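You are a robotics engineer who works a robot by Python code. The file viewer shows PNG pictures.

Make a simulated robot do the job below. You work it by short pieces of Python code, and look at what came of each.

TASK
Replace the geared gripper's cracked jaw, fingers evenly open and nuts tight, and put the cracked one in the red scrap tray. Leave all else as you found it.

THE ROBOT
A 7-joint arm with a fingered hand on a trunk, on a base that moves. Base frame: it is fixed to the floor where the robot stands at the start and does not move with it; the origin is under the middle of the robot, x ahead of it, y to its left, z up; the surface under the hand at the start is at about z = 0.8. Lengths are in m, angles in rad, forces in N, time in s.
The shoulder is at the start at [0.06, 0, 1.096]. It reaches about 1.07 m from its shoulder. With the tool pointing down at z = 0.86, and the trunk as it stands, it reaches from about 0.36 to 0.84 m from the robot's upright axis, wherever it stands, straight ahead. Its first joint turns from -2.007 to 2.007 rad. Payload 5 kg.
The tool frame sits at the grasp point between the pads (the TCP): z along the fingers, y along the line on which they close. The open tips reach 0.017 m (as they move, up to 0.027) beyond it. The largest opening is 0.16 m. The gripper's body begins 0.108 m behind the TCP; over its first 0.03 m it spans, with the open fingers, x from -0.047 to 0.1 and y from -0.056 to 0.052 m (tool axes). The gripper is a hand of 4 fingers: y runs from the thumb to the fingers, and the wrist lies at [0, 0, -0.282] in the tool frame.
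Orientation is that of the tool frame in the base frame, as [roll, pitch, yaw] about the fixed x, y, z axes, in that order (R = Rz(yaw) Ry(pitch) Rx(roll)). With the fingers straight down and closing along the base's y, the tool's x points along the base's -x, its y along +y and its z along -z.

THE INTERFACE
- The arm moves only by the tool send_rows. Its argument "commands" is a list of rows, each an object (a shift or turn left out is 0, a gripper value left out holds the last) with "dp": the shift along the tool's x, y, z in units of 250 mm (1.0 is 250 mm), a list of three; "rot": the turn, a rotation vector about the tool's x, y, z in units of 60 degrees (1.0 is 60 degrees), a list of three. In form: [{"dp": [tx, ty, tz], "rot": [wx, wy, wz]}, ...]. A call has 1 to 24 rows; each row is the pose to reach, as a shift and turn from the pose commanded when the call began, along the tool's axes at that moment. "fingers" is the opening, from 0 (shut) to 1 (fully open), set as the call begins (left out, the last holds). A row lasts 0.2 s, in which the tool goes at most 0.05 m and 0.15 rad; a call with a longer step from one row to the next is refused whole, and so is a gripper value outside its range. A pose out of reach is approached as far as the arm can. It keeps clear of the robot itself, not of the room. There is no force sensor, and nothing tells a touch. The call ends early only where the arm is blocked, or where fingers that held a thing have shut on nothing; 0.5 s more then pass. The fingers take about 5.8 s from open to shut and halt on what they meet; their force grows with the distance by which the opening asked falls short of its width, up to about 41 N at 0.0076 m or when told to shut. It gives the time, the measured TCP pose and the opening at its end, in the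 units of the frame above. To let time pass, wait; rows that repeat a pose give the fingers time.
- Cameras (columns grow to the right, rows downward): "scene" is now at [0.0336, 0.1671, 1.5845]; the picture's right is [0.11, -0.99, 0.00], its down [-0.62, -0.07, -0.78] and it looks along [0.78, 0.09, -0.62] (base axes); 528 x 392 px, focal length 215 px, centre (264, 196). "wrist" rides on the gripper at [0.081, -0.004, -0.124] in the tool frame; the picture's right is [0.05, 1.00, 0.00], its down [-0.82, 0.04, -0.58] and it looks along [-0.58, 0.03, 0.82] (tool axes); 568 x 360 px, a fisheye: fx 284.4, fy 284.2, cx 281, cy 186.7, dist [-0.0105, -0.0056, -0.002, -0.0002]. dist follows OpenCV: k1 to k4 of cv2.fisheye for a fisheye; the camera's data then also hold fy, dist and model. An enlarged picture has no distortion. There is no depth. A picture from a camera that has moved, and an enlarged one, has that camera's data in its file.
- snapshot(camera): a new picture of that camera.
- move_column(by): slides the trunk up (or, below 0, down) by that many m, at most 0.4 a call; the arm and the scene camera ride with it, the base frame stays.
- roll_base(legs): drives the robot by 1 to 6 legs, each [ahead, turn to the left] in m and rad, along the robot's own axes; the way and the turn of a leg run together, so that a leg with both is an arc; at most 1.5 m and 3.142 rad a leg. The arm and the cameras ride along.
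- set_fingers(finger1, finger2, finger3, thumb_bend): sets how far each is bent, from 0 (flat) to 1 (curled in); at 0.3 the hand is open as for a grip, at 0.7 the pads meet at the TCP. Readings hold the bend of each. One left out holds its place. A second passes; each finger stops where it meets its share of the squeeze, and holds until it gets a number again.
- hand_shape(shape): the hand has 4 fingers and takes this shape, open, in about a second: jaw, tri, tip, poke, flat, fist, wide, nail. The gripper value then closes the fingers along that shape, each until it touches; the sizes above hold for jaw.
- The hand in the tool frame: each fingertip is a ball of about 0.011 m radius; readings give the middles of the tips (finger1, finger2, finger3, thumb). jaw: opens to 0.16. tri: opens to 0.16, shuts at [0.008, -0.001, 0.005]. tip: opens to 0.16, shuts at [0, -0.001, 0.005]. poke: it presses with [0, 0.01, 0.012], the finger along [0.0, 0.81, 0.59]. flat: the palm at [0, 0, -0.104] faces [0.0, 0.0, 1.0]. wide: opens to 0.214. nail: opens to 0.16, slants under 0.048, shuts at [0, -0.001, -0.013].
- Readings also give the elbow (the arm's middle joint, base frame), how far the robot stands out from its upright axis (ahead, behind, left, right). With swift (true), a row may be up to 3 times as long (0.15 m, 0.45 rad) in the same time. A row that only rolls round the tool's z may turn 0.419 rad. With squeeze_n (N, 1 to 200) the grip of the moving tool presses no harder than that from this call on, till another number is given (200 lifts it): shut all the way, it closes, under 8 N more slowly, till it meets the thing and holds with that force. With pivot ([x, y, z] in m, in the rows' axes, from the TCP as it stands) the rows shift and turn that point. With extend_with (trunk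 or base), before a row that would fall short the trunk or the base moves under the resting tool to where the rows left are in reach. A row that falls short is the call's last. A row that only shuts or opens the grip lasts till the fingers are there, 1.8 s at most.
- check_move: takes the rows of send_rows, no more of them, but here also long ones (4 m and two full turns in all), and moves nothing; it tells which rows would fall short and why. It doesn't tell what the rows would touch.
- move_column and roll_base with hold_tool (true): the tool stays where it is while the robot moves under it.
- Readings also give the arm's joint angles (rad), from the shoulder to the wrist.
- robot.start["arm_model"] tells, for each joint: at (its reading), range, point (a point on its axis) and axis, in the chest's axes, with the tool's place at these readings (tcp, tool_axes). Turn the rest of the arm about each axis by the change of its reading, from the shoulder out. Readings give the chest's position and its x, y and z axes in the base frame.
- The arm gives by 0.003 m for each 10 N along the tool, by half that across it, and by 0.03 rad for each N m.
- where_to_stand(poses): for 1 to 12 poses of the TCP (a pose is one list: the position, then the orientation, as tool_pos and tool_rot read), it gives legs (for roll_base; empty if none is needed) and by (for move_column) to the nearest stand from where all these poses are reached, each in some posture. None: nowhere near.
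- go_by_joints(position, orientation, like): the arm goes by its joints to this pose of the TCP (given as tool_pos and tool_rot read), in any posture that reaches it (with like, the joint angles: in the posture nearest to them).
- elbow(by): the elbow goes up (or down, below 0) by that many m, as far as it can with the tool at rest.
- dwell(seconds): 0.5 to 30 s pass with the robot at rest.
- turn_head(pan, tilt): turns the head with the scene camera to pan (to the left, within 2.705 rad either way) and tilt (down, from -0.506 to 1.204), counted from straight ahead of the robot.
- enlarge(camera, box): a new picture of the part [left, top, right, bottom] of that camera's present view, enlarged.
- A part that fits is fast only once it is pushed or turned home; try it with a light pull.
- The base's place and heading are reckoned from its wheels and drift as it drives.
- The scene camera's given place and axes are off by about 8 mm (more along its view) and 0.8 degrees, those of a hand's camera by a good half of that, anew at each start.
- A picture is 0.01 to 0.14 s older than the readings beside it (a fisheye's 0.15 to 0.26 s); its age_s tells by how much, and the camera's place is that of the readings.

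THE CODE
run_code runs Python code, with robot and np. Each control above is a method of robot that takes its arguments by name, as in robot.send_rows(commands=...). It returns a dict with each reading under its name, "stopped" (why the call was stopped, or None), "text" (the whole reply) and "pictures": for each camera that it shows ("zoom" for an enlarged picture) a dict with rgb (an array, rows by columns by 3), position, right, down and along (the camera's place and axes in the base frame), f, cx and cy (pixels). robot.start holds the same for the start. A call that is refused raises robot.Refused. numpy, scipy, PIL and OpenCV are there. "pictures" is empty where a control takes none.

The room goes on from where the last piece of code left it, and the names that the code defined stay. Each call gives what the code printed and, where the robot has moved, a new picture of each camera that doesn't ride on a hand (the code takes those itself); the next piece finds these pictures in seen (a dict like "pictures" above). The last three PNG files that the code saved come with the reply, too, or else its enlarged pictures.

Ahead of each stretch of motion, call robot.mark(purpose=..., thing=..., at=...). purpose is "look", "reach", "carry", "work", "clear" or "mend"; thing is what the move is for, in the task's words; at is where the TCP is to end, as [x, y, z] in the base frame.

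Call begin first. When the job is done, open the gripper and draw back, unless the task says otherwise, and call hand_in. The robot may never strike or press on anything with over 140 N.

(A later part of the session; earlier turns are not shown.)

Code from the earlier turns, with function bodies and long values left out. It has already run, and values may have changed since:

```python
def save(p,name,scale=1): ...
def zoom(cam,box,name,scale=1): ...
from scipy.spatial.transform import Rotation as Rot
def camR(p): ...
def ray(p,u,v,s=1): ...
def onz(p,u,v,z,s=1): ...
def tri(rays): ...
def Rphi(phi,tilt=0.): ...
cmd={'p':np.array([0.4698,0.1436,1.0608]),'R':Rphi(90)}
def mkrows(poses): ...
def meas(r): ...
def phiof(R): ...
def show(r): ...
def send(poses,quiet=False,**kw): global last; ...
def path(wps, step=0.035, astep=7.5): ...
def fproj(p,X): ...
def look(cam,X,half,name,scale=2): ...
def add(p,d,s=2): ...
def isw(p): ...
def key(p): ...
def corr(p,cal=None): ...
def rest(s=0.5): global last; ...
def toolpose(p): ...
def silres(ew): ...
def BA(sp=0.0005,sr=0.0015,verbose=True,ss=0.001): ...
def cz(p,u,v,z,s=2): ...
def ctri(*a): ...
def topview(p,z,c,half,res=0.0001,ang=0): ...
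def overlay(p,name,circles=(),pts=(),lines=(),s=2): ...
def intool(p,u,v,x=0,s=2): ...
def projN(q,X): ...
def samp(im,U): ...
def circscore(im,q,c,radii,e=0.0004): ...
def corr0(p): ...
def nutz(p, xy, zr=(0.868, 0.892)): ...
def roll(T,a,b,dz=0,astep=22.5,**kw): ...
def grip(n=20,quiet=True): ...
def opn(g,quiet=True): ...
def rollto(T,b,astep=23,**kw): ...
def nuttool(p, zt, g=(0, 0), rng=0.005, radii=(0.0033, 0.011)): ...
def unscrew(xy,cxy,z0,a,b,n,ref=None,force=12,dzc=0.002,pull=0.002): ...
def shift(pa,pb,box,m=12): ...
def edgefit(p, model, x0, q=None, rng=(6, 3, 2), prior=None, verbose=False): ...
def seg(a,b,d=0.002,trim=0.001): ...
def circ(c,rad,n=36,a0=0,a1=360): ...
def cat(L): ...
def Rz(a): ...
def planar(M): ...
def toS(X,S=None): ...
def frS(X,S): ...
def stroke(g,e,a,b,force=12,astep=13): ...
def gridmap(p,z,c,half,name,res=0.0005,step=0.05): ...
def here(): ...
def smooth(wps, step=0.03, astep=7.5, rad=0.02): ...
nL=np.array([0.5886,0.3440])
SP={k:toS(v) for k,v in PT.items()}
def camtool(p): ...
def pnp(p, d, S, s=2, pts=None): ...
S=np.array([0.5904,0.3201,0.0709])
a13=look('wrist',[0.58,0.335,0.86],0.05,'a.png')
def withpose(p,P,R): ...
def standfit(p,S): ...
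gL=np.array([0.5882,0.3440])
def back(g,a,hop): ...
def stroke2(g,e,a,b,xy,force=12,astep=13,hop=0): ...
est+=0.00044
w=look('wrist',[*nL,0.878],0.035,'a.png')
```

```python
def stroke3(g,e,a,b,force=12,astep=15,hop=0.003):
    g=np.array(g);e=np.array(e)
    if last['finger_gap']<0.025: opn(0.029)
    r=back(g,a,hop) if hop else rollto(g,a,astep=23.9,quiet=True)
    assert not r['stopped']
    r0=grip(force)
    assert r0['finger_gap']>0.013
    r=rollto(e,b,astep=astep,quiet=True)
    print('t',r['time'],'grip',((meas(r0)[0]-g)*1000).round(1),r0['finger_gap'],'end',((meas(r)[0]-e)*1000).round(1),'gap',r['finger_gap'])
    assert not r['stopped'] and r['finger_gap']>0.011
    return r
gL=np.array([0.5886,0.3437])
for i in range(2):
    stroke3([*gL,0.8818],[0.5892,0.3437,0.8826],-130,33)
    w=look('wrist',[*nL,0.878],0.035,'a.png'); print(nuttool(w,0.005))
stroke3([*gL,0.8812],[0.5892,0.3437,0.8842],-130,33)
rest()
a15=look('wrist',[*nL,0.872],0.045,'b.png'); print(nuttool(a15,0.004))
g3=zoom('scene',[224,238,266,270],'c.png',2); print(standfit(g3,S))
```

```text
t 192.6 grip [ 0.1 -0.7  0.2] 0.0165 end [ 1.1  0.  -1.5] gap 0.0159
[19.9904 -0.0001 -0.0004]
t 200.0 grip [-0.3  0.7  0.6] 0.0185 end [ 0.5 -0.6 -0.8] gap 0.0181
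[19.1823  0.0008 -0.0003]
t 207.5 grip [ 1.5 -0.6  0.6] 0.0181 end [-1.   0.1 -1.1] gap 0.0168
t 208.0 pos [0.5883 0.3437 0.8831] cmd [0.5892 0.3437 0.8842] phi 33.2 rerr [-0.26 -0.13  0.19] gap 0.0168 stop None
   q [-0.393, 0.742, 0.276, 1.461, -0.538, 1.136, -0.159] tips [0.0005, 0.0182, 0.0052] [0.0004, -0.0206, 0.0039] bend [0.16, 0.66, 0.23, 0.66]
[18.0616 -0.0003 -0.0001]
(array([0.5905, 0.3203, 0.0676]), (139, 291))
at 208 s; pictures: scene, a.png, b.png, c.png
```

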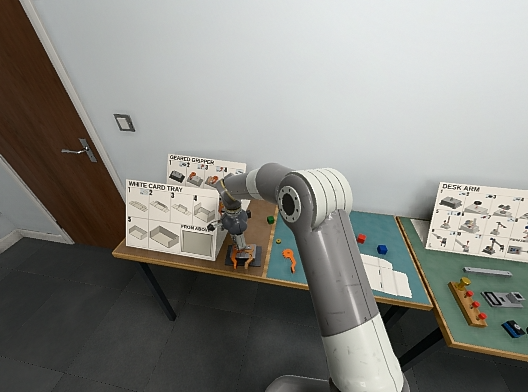

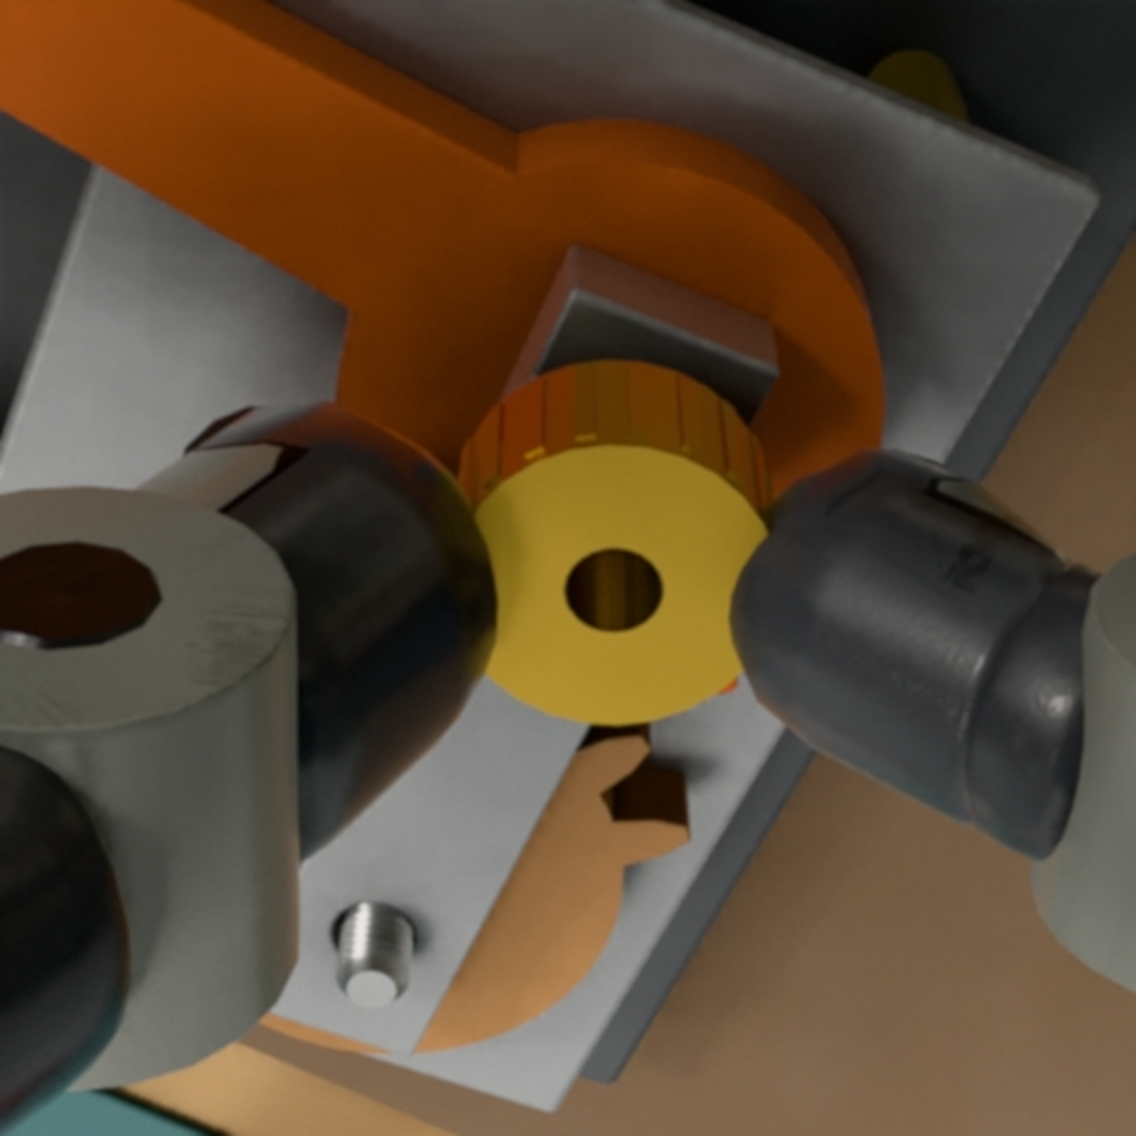

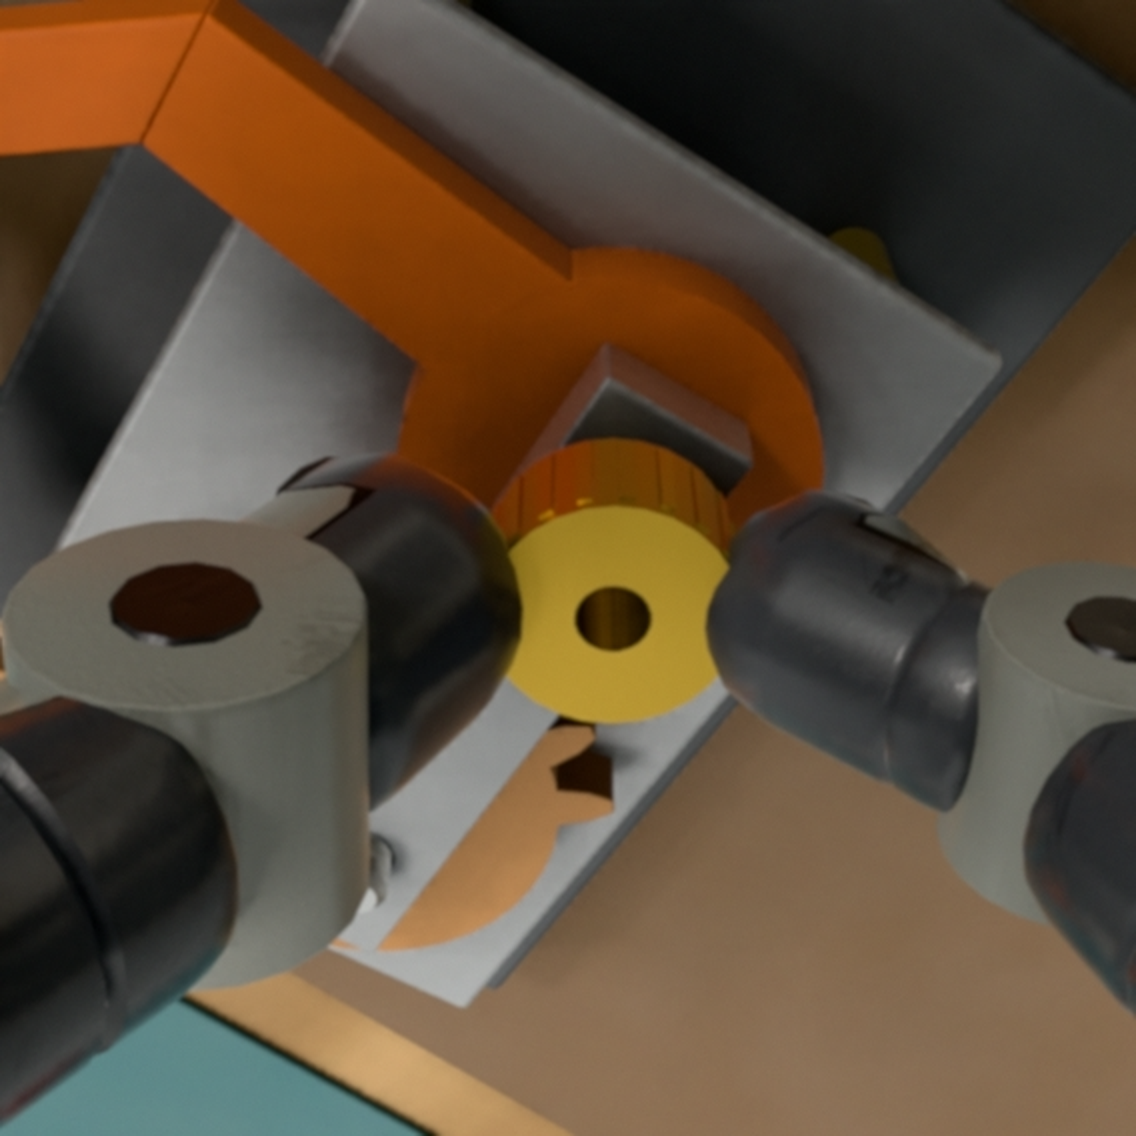

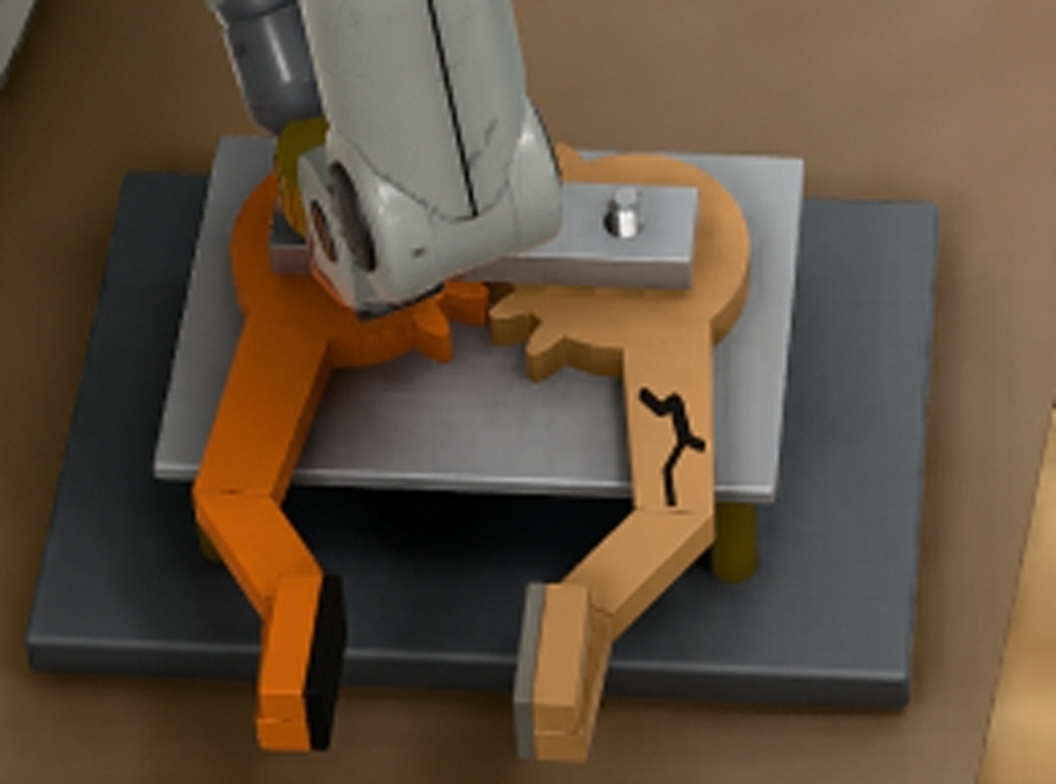

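```python
S=np.array([0.5904,0.3201,0.0709])
P,R=pnp(a15,{'plateBL':(1003,364),'plateBR':(465,1008),'elbowLin':(142,143),'elbowLout':(207,14)},S)
q=withpose(a15,P,R); print(P)
for z in (0.8775,0.878,0.879,0.880): print(z,toS(onz(q,613,619,z,2),S))
print([toS(onz(q,*u,0.862,2),S) for u in ((610,379),(753,466),(378,952))])
```

```text
pnp: shift [0.3 0.1 1.3] turn [-0.02  0.02  0.11] res [0.4 0.5 0.7 0.5]
[0.5881 0.3446 0.8829]
0.8775 [0.     0.0236 0.8775]
0.878 [-0.0001  0.0239  0.878 ]
0.879 [-0.0005  0.0244  0.879 ]
0.88 [-0.0009  0.0249  0.88  ]
[array([-0.0083,  0.0363,  0.862 ]), array([0.0074, 0.0361, 0.862 ]), array([ 0.0076, -0.0347,  0.862 ])]
at 208 s; pictures: none, as the robot has not moved
```

```python
r=send([(cmd['p']+[0,0,0.0012],Rphi(34)),(cmd['p']+[0,0,0.0025],Rphi(35))])
rest()
a16=look('wrist',[*nL,0.872],0.045,'b.png'); print(nuttool(a16,0.005),nuttool(a15,0.005))
```

```text
t 208.5 pos [0.5889 0.3438 0.8848] cmd [0.5892 0.3437 0.8867] phi 34.8 rerr [-0.05  0.07 -0.21] gap 0.0167 stop None
   q [-0.387, 0.742, 0.283, 1.459, -0.541, 1.141, -0.188] tips [0.0005, 0.0182, 0.0052] [0.0004, -0.0206, 0.0039] bend [0.16, 0.66, 0.23, 0.66]
t 209.0 pos [0.589  0.3437 0.8852] cmd [0.5892 0.3437 0.8867] phi 34.8 rerr [-0.05  0.07 -0.21] gap 0.0167 stop None
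   q [-0.387, 0.742, 0.283, 1.457, -0.543, 1.143, -0.19] tips [0.0005, 0.0182, 0.0052] [0.0004, -0.0206, 0.0039] bend [0.16, 0.66, 0.23, 0.66]
[18.5062  0.0002  0.    ] [18.3629 -0.0009  0.    ]
at 209 s; pictures: scene, b.png
```

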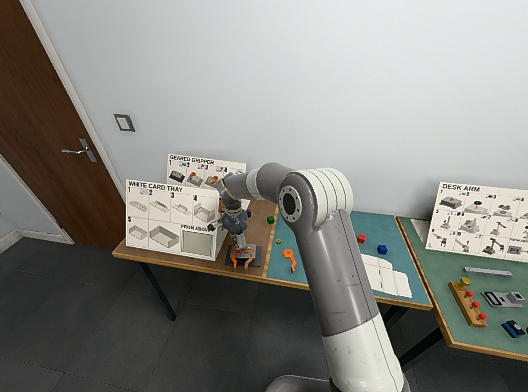

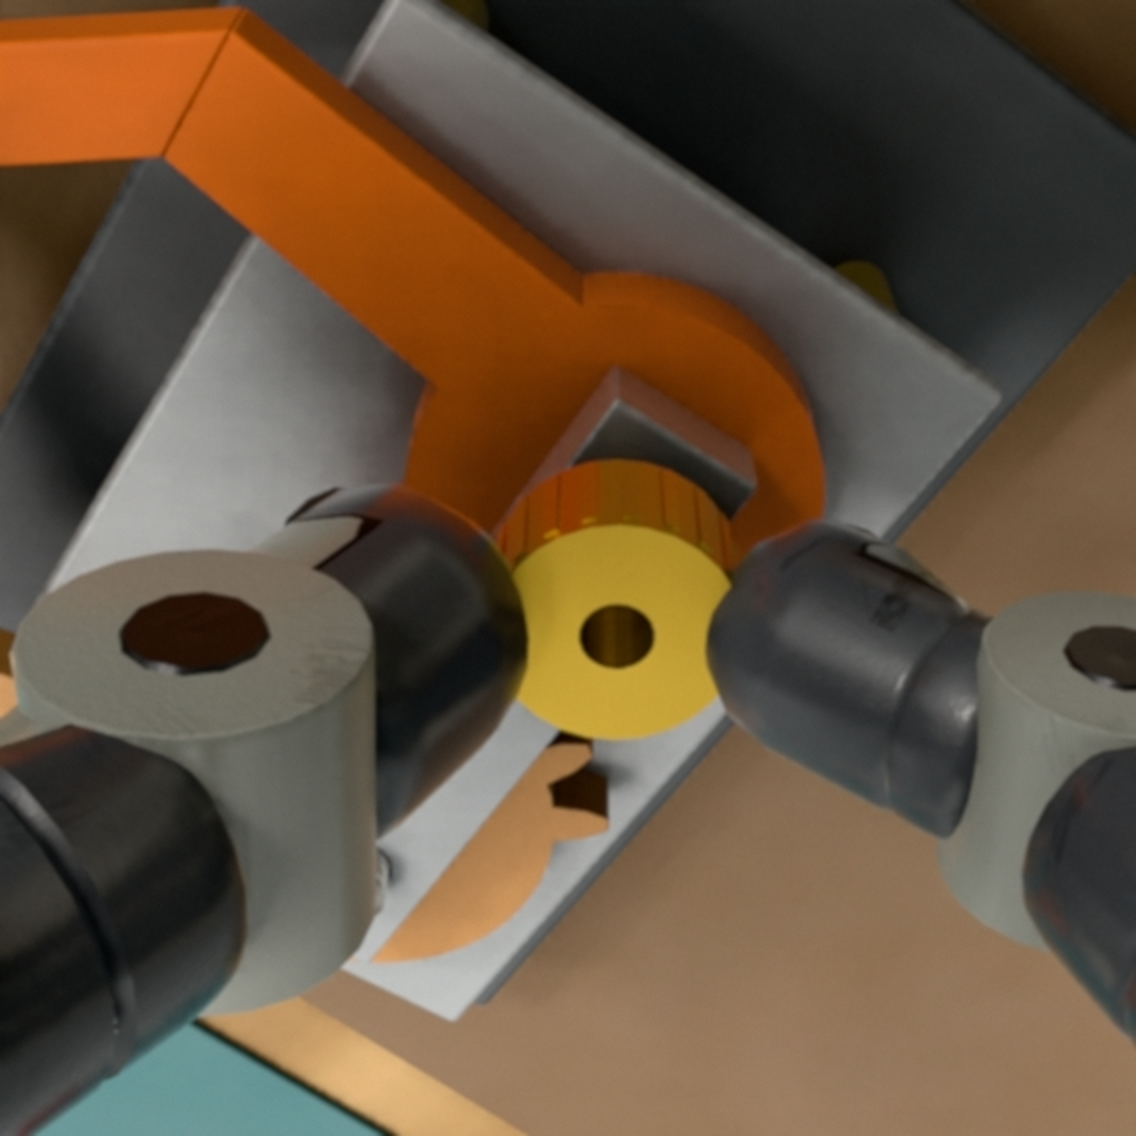

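```python
stroke3([0.5880,0.3438,0.8803],[0.5892,0.3437,0.8836],-55,33,hop=0.0001,astep=13)
rest()
a17=look('wrist',[*nL,0.872],0.045,'b.png'); print(nuttool(a17,0.003))
```

```text
t 215.2 grip [ 0.9 -1.5  0.9] 0.0159 end [-0.8  0.2  0.1] gap 0.015
t 215.7 pos [0.5885 0.3437 0.8836] cmd [0.5892 0.3437 0.8836] phi 33.1 rerr [-0.08 -0.09  0.07] gap 0.015 stop None
   q [-0.389, 0.74, 0.279, 1.461, -0.539, 1.14, -0.159] tips [0.0001, 0.0182, 0.0056] [0.0002, -0.0201, 0.0037] bend [0.27, 0.66, 0.26, 0.66]
[16.8842  0.0014 -0.0002]
at 216 s; pictures: scene, b.png
```

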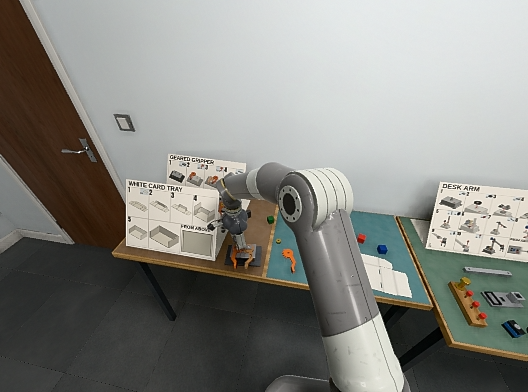

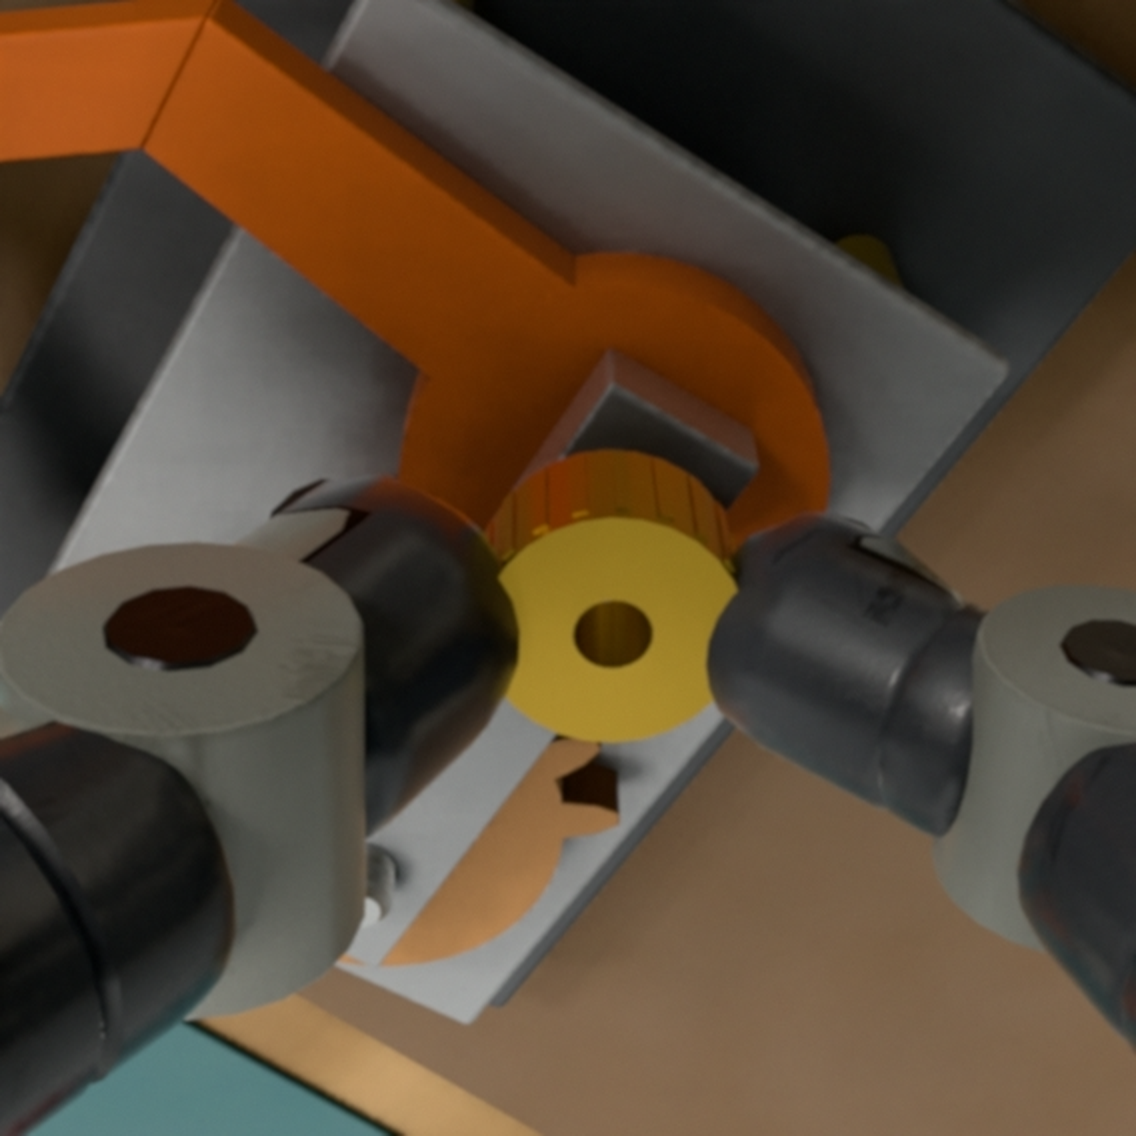

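```python
P,R=pnp(a17,{'plateBL':(1010,370),'plateBR':(471,1024),'elbowLin':(143,147),'elbowLout':(210,14)},S)
q=withpose(a17,P,R); print(P)
for z in (0.878,0.879,0.880,0.881): print(z,toS(onz(q,613,634,z,2),S))
def nutfit(p,g,tilt=False):
    # nut's top centre in the tool frame, by its rim and hole
    M=cat([circ([0,0,0],0.011,22,-55,55),circ([0,0,0],0.011,22,125,235),circ([0,0,0],0.0033,24)])
    def model(x):
        R=Rot.from_rotvec([x[3],x[4],0]).as_matrix() if tilt else np.eye(3); return M[0]@R.T+x[:3],M[1]@R.T
    return edgefit(p,model,list(g)+([0,0] if tilt else []),camtool(p),rng=(4,2,2))
print(nutfit(a17,(0.0014,-0.0002,0.003)),nutfit(a16,(0.0002,0,0.005)),nutfit(a15,(-0.0009,0,0.005)),nutfit(a13,(-0.0008,-0.0005,0.0019)))
```

```text
pnp: shift [-0.2 -0.6 -0. ] turn [0.02 0.05 0.31] res [0.8 1.6 1.  0.9]
[0.5883 0.3435 0.8844]
0.878 [-0.0001  0.0228  0.878 ]
0.879 [-0.0004  0.0233  0.879 ]
0.88 [-0.0008  0.0238  0.88  ]
0.881 [-0.0011  0.0244  0.881 ]
(array([ 0.0011, -0.0002,  0.0034]), (66, 68)) (array([-0.0009,  0.0001,  0.0068]), (68, 68)) (array([-0.0012, -0.    ,  0.0055]), (68, 68)) (array([-0.0005, -0.0008,  0.001 ]), (67, 68))
at 216 s; pictures: none, as the robot has not moved
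```

```python
parkL=np.array([0.70,0.125])
robot.mark(purpose='carry',thing='left nut',at=[*parkL,0.821])
h=here(); up=(h[0],h[1],0.892,33)
r=send(path([h,up],0.003)+smooth([up,(h[0],h[1]-0.005,0.915,30),(*parkL,0.905,10),(*parkL,0.828,10)],0.028)+path([(*parkL,0.828,10),(*parkL,0.8203,10)],0.004),squeeze_n=10)
a18=look('wrist',[*parkL,0.82],0.05,'a.png')
assert r['finger_gap']>0.012
robot.mark(purpose='clear',thing='left nut',at=[*parkL,0.86])
opn(0.032,False)
a19=look('wrist',[*parkL,0.82],0.05,'b.png')
g4=zoom('scene',[224,238,266,270],'c.png',2); print(standfit(g4,S))
```

```text
t 220.4 pos [0.7004 0.1252 0.821 ] cmd [0.7    0.125  0.8203] phi 10.3 rerr [ 0.04 -0.2   0.27] gap 0.0153 stop None
   q [-0.084, 0.871, 0.171, 1.382, -0.45, 1.052, -0.162] tips [-0.0005, 0.0173, 0.007] [0.0002, -0.0201, 0.0037] bend [0.27, 0.66, 0.27, 0.66]
t 221.9 pos [0.7    0.1254 0.82  ] cmd [0.7    0.125  0.8203] phi 10.2 rerr [ 0.06 -0.02  0.21] gap 0.0357 stop None
   q [-0.084, 0.873, 0.171, 1.379, -0.45, 1.058, -0.166] tips [0.0, 0.0238, 0.0047] [0.0005, -0.0312, 0.004] bend [0.05, 0.63, 0.04, 0.6]
(array([0.5903, 0.3199, 0.0677]), (189, 291))
at 222 s; pictures: scene, a.png, b.png, c.png
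```

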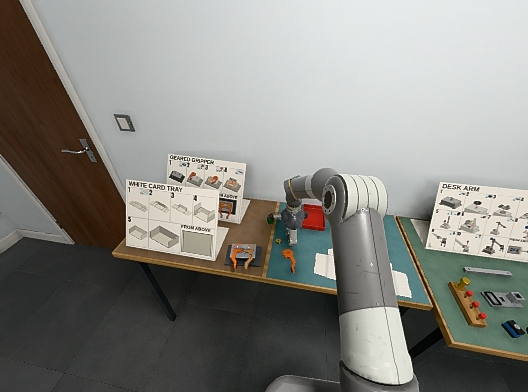

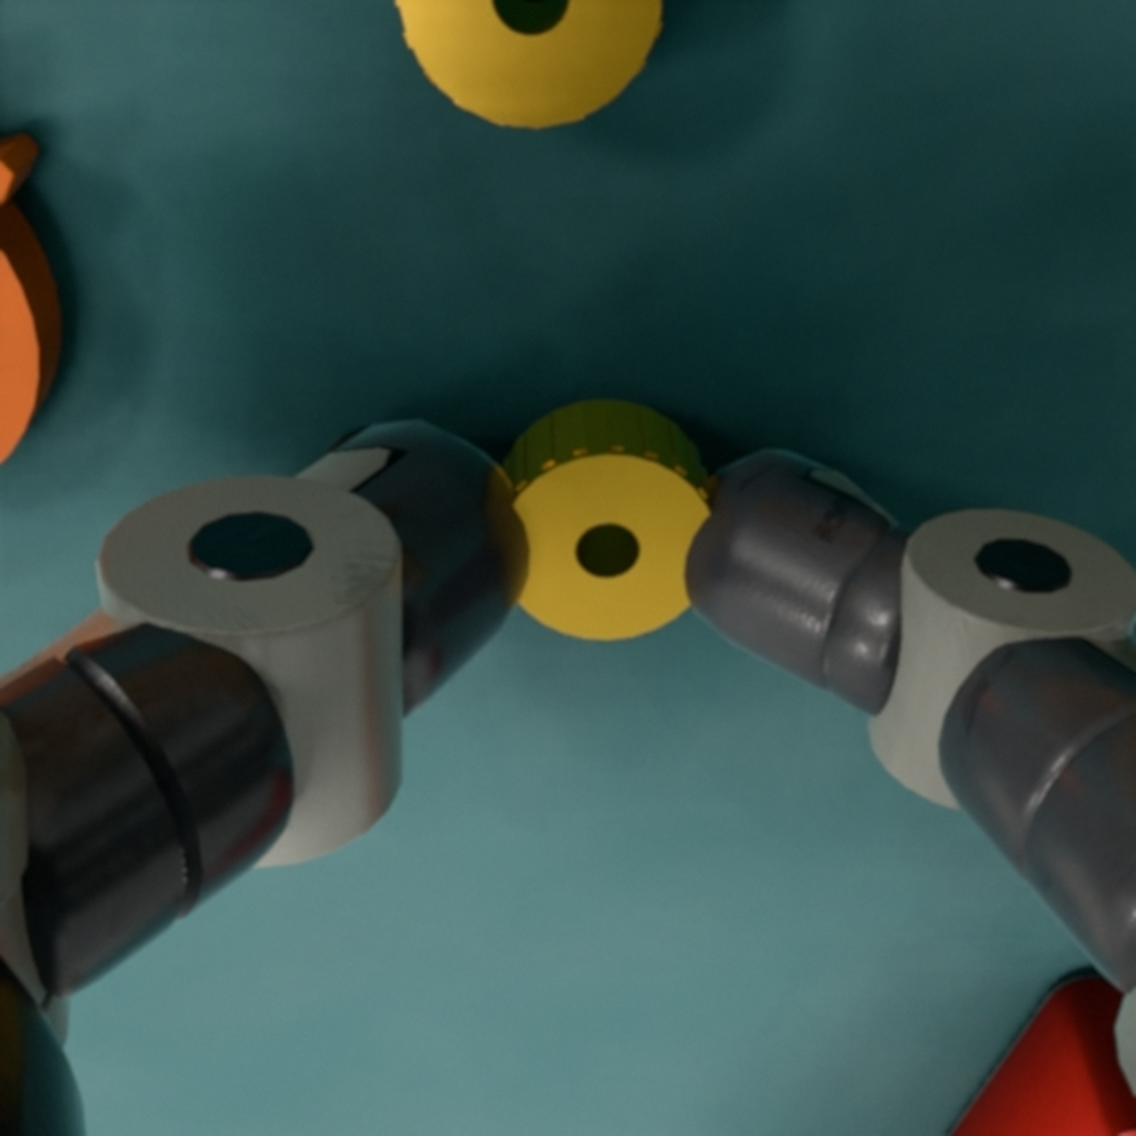

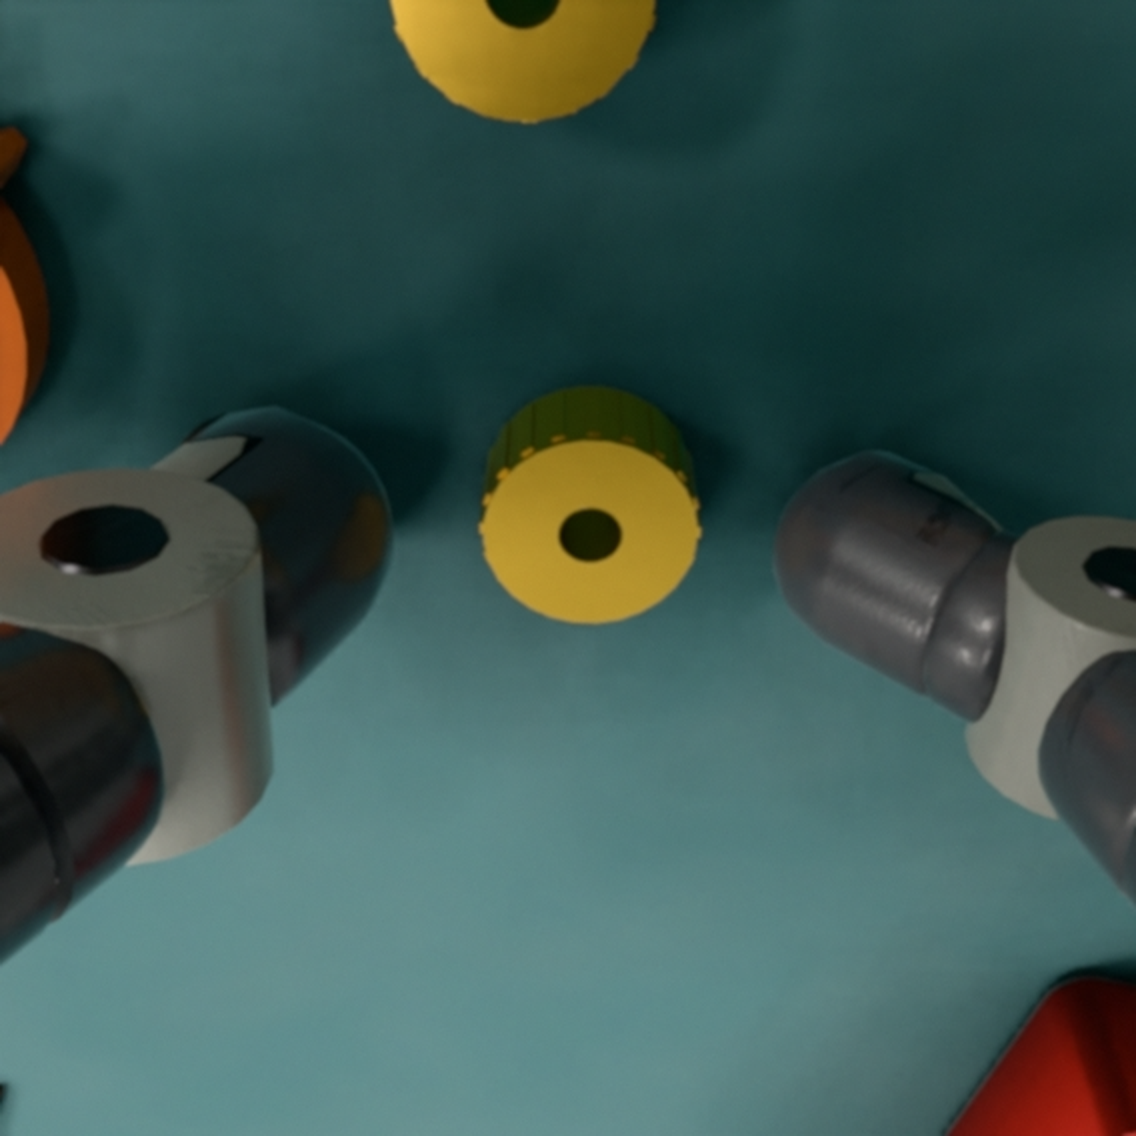

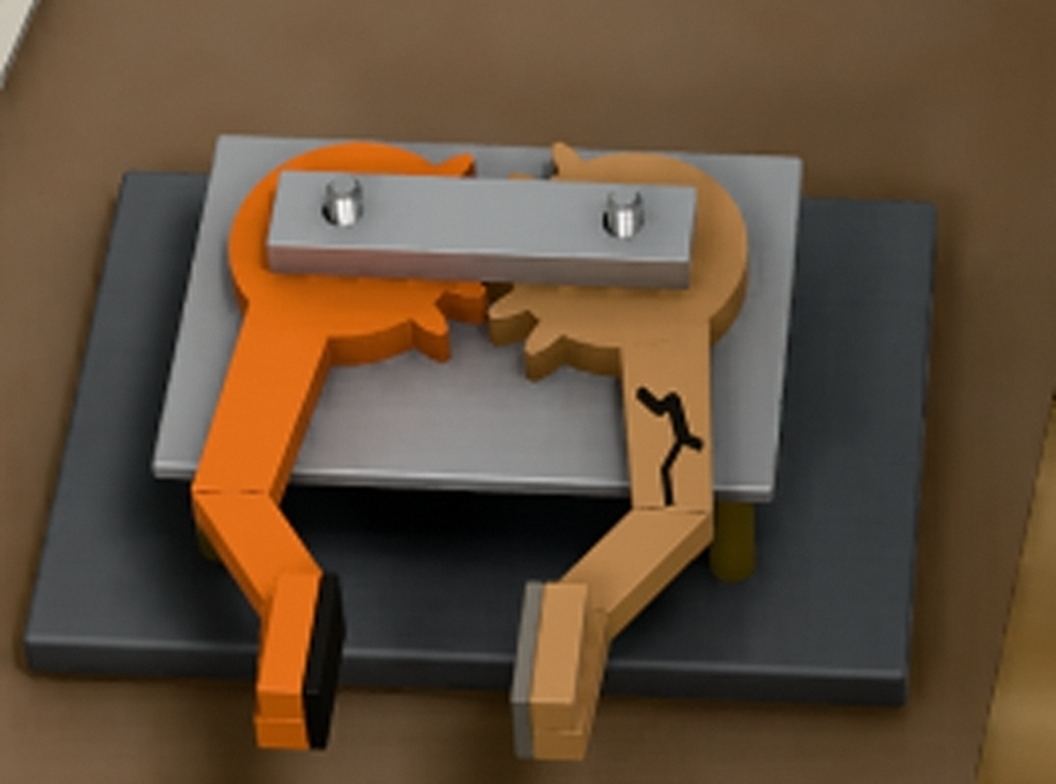

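```python
robot.mark(purpose='reach',thing='bar over the jaws',at=[S[0],S[1],0.86])
h=here(); ph=np.degrees(S[2])
r=send(smooth([h,(h[0],h[1],0.87,10),(0.67,0.18,0.90,8)],0.03),quiet=True)
r=robot.hand_shape(shape='nail'); last=r; print(r['fingertips'],r['bend'])
r=send(smooth([here(),(0.61,0.295,0.915,ph),(S[0],S[1],0.905,ph)],0.02),fingers=0.028/0.16)
r=rest(1.0); print(r['fingertips'],r['bend'])
a20=look('wrist',[S[0],S[1],0.89],0.07,'a.png')
b20=look('scene',[S[0],S[1],0.89],0.07,'b.png')
w20=robot.snapshot(camera='wrist')['pictures']['wrist']; save(w20,'c.png',2)
```

```text
[[0.0293, 0.125, -0.0142], [0.0001, 0.0888, 0.0066], [-0.029, 0.1216, -0.0131], [-0.0003, -0.0894, 0.0056]] [0.01, 0.31, 0.02, 0.32]
t 226.9 pos [0.5906 0.3185 0.9042] cmd [0.5904 0.3201 0.905 ] phi 4.3 rerr [-0.13  0.14  0.25] gap 0.0302 stop None
   q [-0.421, 0.677, 0.176, 1.496, -0.449, 1.154, 0.243] tips [-0.0002, 0.0243, -0.0109] [-0.0003, -0.0304, -0.0143] bend [0.01, 0.68, 0.03, 0.52]
t 227.9 pos [0.5907 0.3187 0.904 ] cmd [0.5904 0.3201 0.905 ] phi 4.0 rerr [-0.24  0.13 -0.1 ] gap 0.0292 stop None
   q [-0.422, 0.677, 0.175, 1.496, -0.447, 1.154, 0.25] tips [-0.0002, 0.0248, -0.012] [0.0004, -0.0277, -0.0143] bend [0.01, 0.68, 0.04, 0.53]
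[[0.0293, 0.125, -0.0142], [-0.0002, 0.0248, -0.012], [-0.0296, 0.1202, -0.0106], [0.0004, -0.0277, -0.0143]] [0.01, 0.68, 0.04, 0.53]
at 228 s; pictures: scene, a.png, b.png, c.png
```

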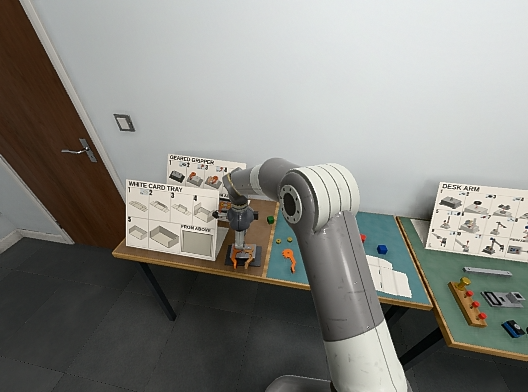

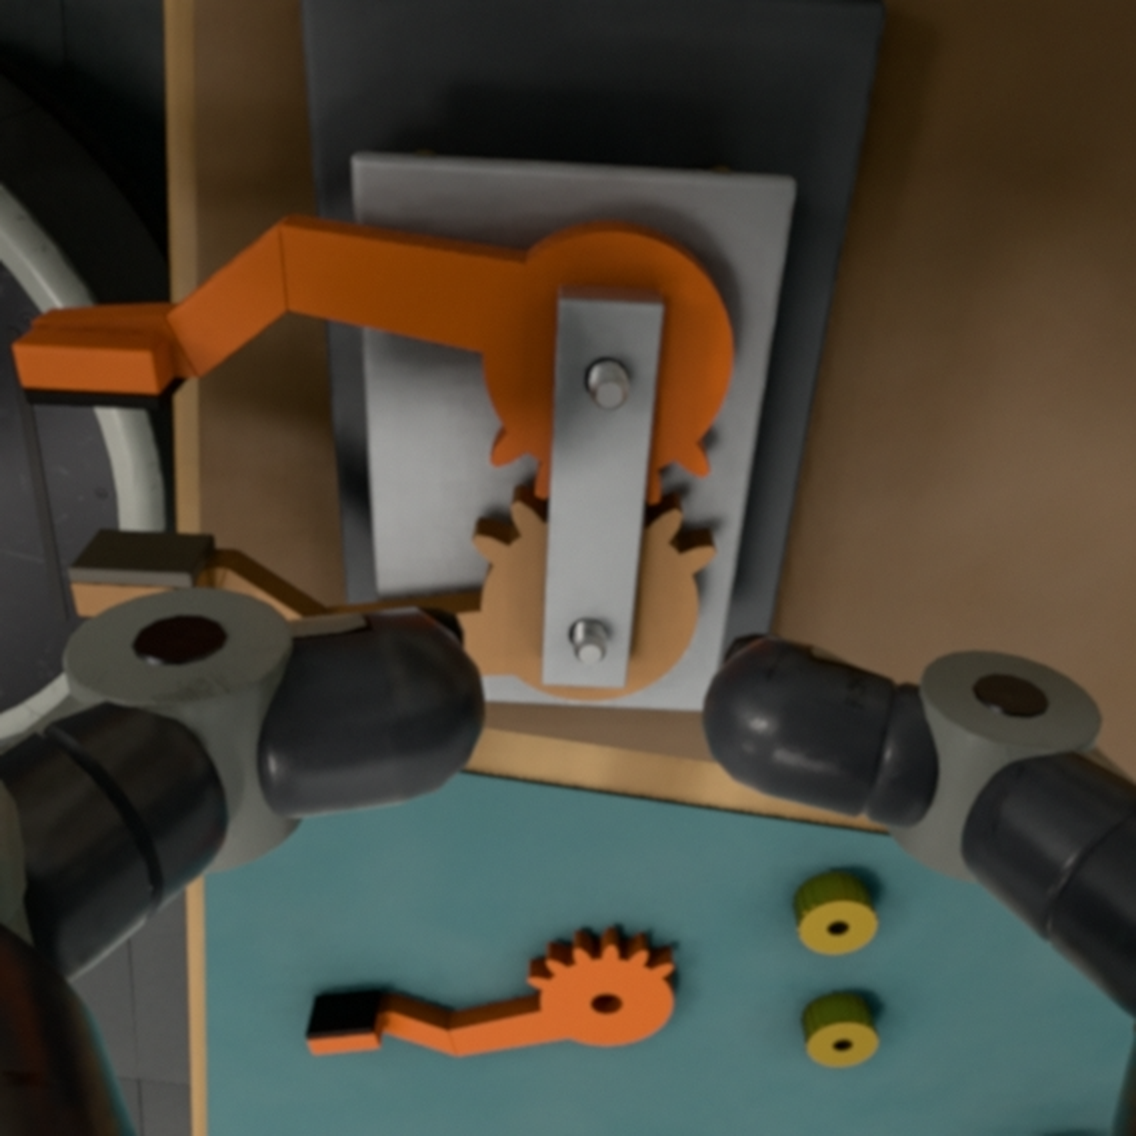

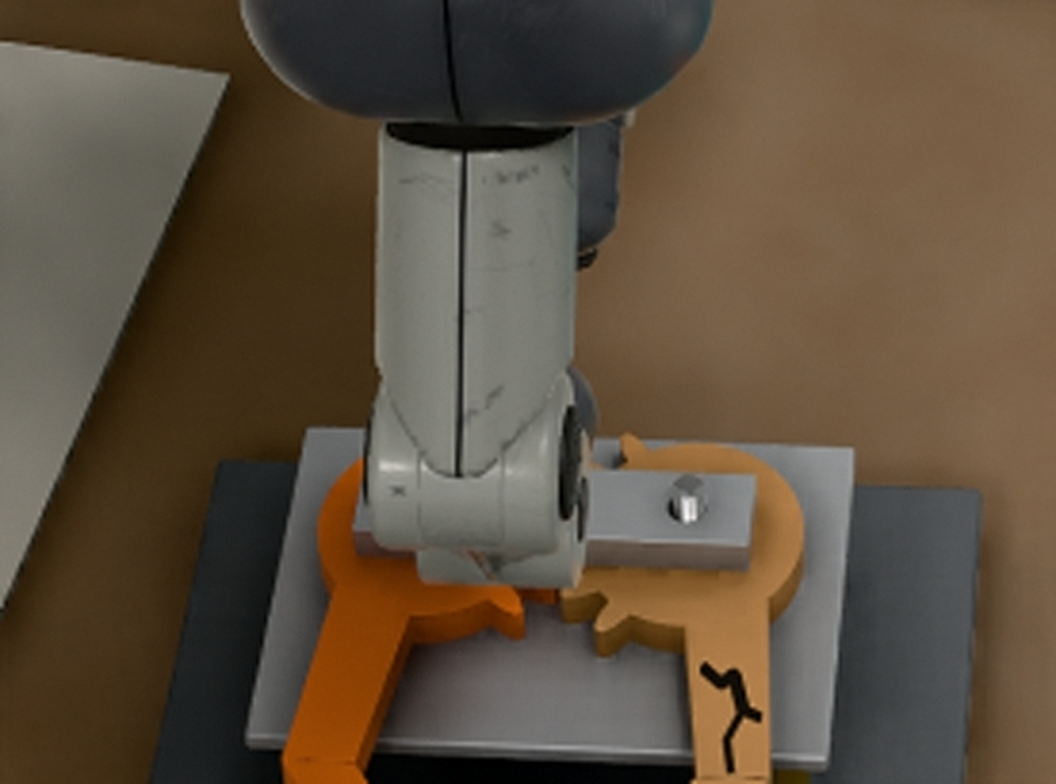

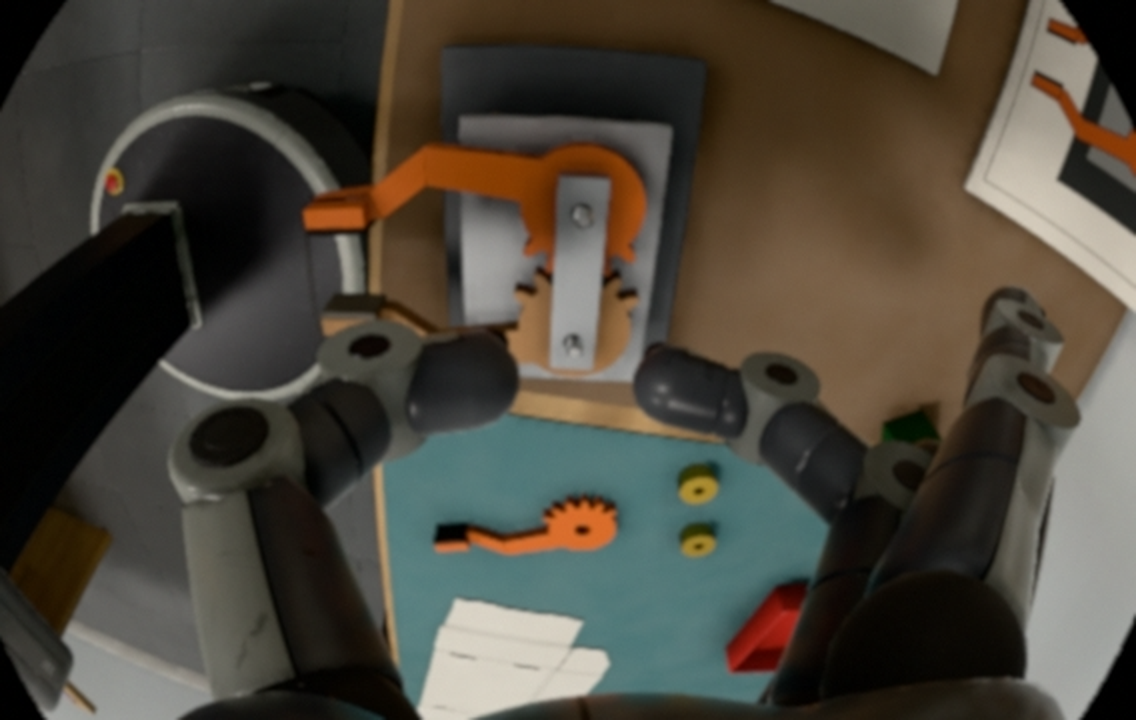

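```python
SP['studR'][2]=SP['studL'][2]=0.868
P,R=pnp(a20,{'plateFL':(351,159),'plateBL':(796,184),'elbowLout':(282,224),'elbowLin':(288,311),'studL':(609,392),'studR':(590,651),'tipLtop':(14,345)},S)
print(P,cmd['p'],phiof(R))
for k,(u,v,x) in {'th nail':(459,622,0.006),'th front':(486,705,0),'f nail':(730,645,0.005),'f front':(704,712,0),'th joint':(180,640,0.013),'f joint':(1011,695,0.011)}.items(): print(k,intool(a20,u,v,x))
tg=np.array([S[0],S[1]+0.0008,0.8562])
r=send(path([here(),(*(tg+[0,0,0.008]),ph)],0.014)+path([(*(tg+[0,0,0.008]),ph),(*tg,ph)],0.004))
rest()
a21=look('wrist',[S[0],S[1],0.858],0.06,'a.png')
```

```text
pnp: shift [-1.  -0.6  0.4] turn [ 0.   -0.02  0.05] res [0.7 1.4 1.3 0.5 1.  1.1 0.6]
[0.5893 0.3197 0.9051] [0.5904 0.3201 0.905 ] 3.9537406885378115
th nail [ 0.006  -0.0188 -0.0024]
th front [ 0.     -0.0144 -0.0128]
f nail [ 0.005   0.0179 -0.0034]
f front [ 0.      0.0141 -0.0122]
th joint [ 0.013  -0.0497 -0.0207]
f joint [ 0.011   0.0487 -0.0212]
t 229.3 pos [0.5905 0.3194 0.8561] cmd [0.5904 0.3209 0.8562] phi 4.0 rerr [-0.24  0.13 -0.1 ] gap 0.0291 stop None
   q [-0.428, 0.747, 0.168, 1.513, -0.429, 1.052, 0.293] tips [-0.0002, 0.0248, -0.012] [0.0004, -0.0277, -0.0143] bend [0.01, 0.68, 0.05, 0.53]
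t 229.8 pos [0.5904 0.3194 0.8564] cmd [0.5904 0.3209 0.8562] phi 4.0 rerr [-0.24  0.13 -0.1 ] gap 0.0291 stop None
   q [-0.428, 0.745, 0.168, 1.513, -0.429, 1.051, 0.293] tips [-0.0002, 0.0248, -0.012] [0.0004, -0.0277, -0.0143] bend [0.01, 0.68, 0.05, 0.53]
at 230 s; pictures: scene, a.png
```

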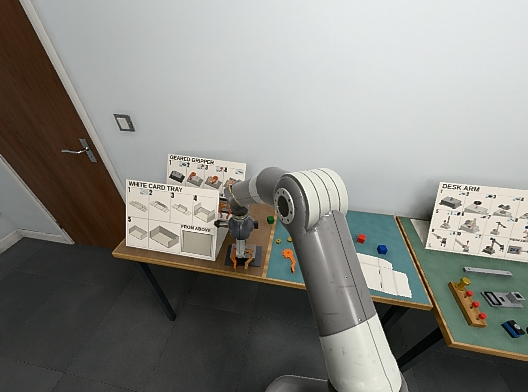

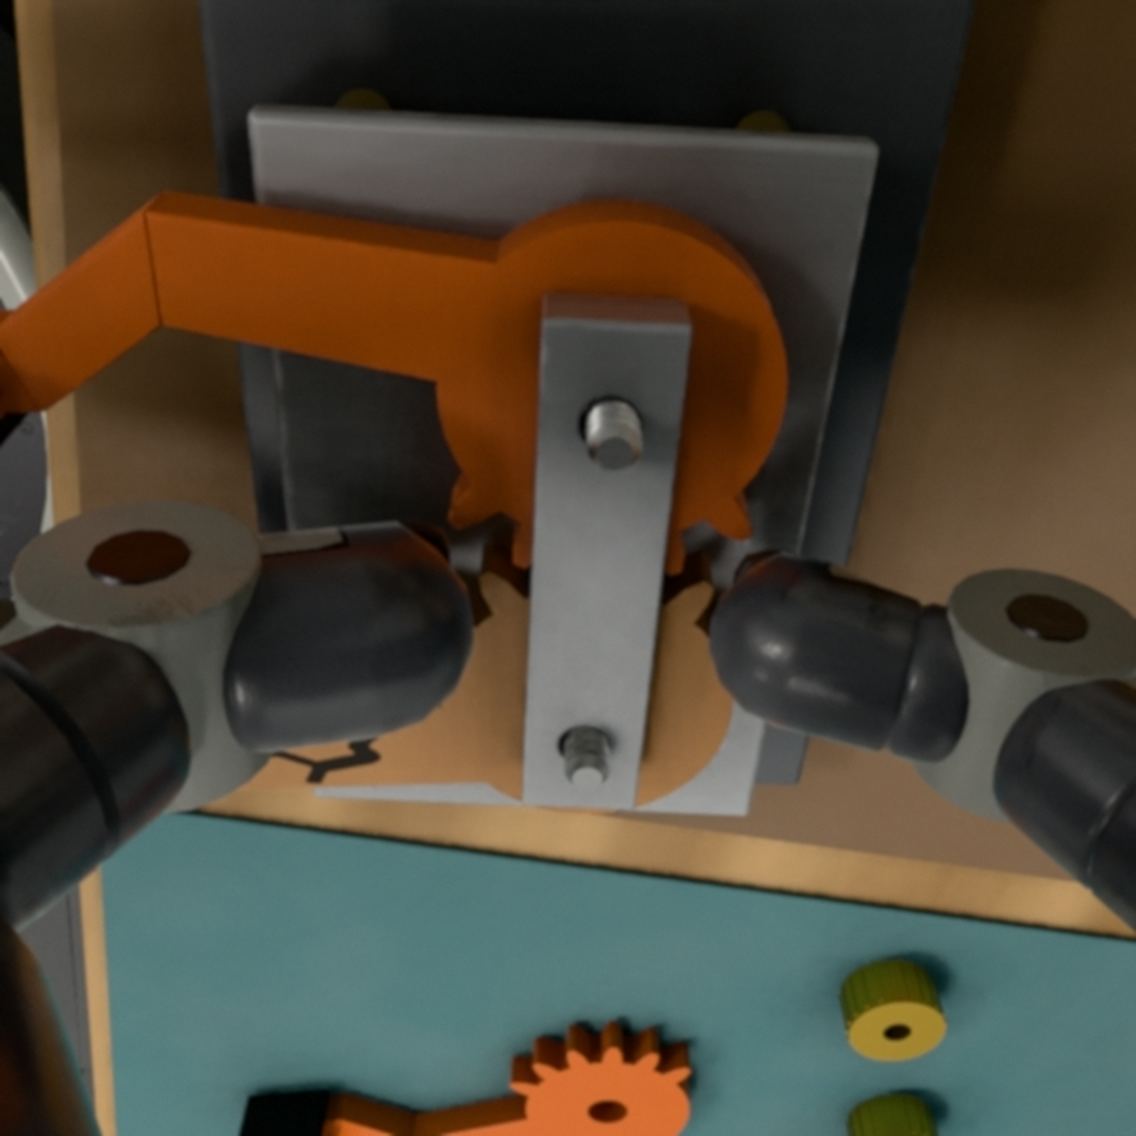

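```python
P,R=pnp(a21,{'plateFL':(247,112),'plateBL':(880,150),'elbowLout':(146,210),'elbowLin':(161,325),'studL':(614,451),'studR':(587,776),'plateFR':(314,797),'plateBR':(749,816)},S)
print(P,cmd['p'],phiof(R))
dz=0.8535-P[2]; print(dz)
r=send([(cmd['p']+[0,0,dz],cmd['R'])])
r=grip(10,False); r=rest(1.0); print(r['fingertips'])
a22=look('wrist',[S[0],S[1],0.858],0.06,'a.png')
```

```text
pnp: shift [-0.2  1.   0.5] turn [-0.02  0.04  0.03] res [0.9 2.4 1.2 0.8 0.7 1.2 0.3 1.7]
[0.5896 0.3202 0.856 ] [0.5904 0.3209 0.8562] 4.018172981034139
-0.002531813111665726
t 230.4 pos [0.591  0.3202 0.8536] cmd [0.5904 0.3209 0.8537] phi 4.0 rerr [-0.24  0.13 -0.1 ] gap 0.0291 stop None
   q [-0.428, 0.75, 0.168, 1.513, -0.428, 1.045, 0.295] tips [-0.0002, 0.0248, -0.012] [0.0004, -0.0277, -0.0143] bend [0.01, 0.68, 0.05, 0.53]
t 232.1 pos [0.5908 0.3202 0.854 ] cmd [0.5904 0.3209 0.8537] phi 4.0 rerr [-0.12  0.14 -0.1 ] gap 0.0109 stop None
   q [-0.428, 0.75, 0.168, 1.511, -0.429, 1.047, 0.293] tips [-0.0001, 0.0147, -0.0122] [-0.0001, -0.0167, -0.0154] bend [0.1, 0.73, 0.12, 0.58]
t 233.1 pos [0.5908 0.3202 0.8544] cmd [0.5904 0.3209 0.8537] phi 4.0 rerr [-0.12  0.14 -0.1 ] gap 0.0101 stop None
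   q [-0.428, 0.75, 0.168, 1.511, -0.429, 1.049, 0.293] tips [-0.0001, 0.0147, -0.0122] [-0.0002, -0.0185, -0.0149] bend [0.15, 0.73, 0.15, 0.58]
[[0.0302, 0.1107, -0.0027], [-0.0001, 0.0147, -0.0122], [-0.0296, 0.1103, -0.0043], [-0.0002, -0.0185, -0.0149]]
at 233 s; pictures: scene, a.png
```

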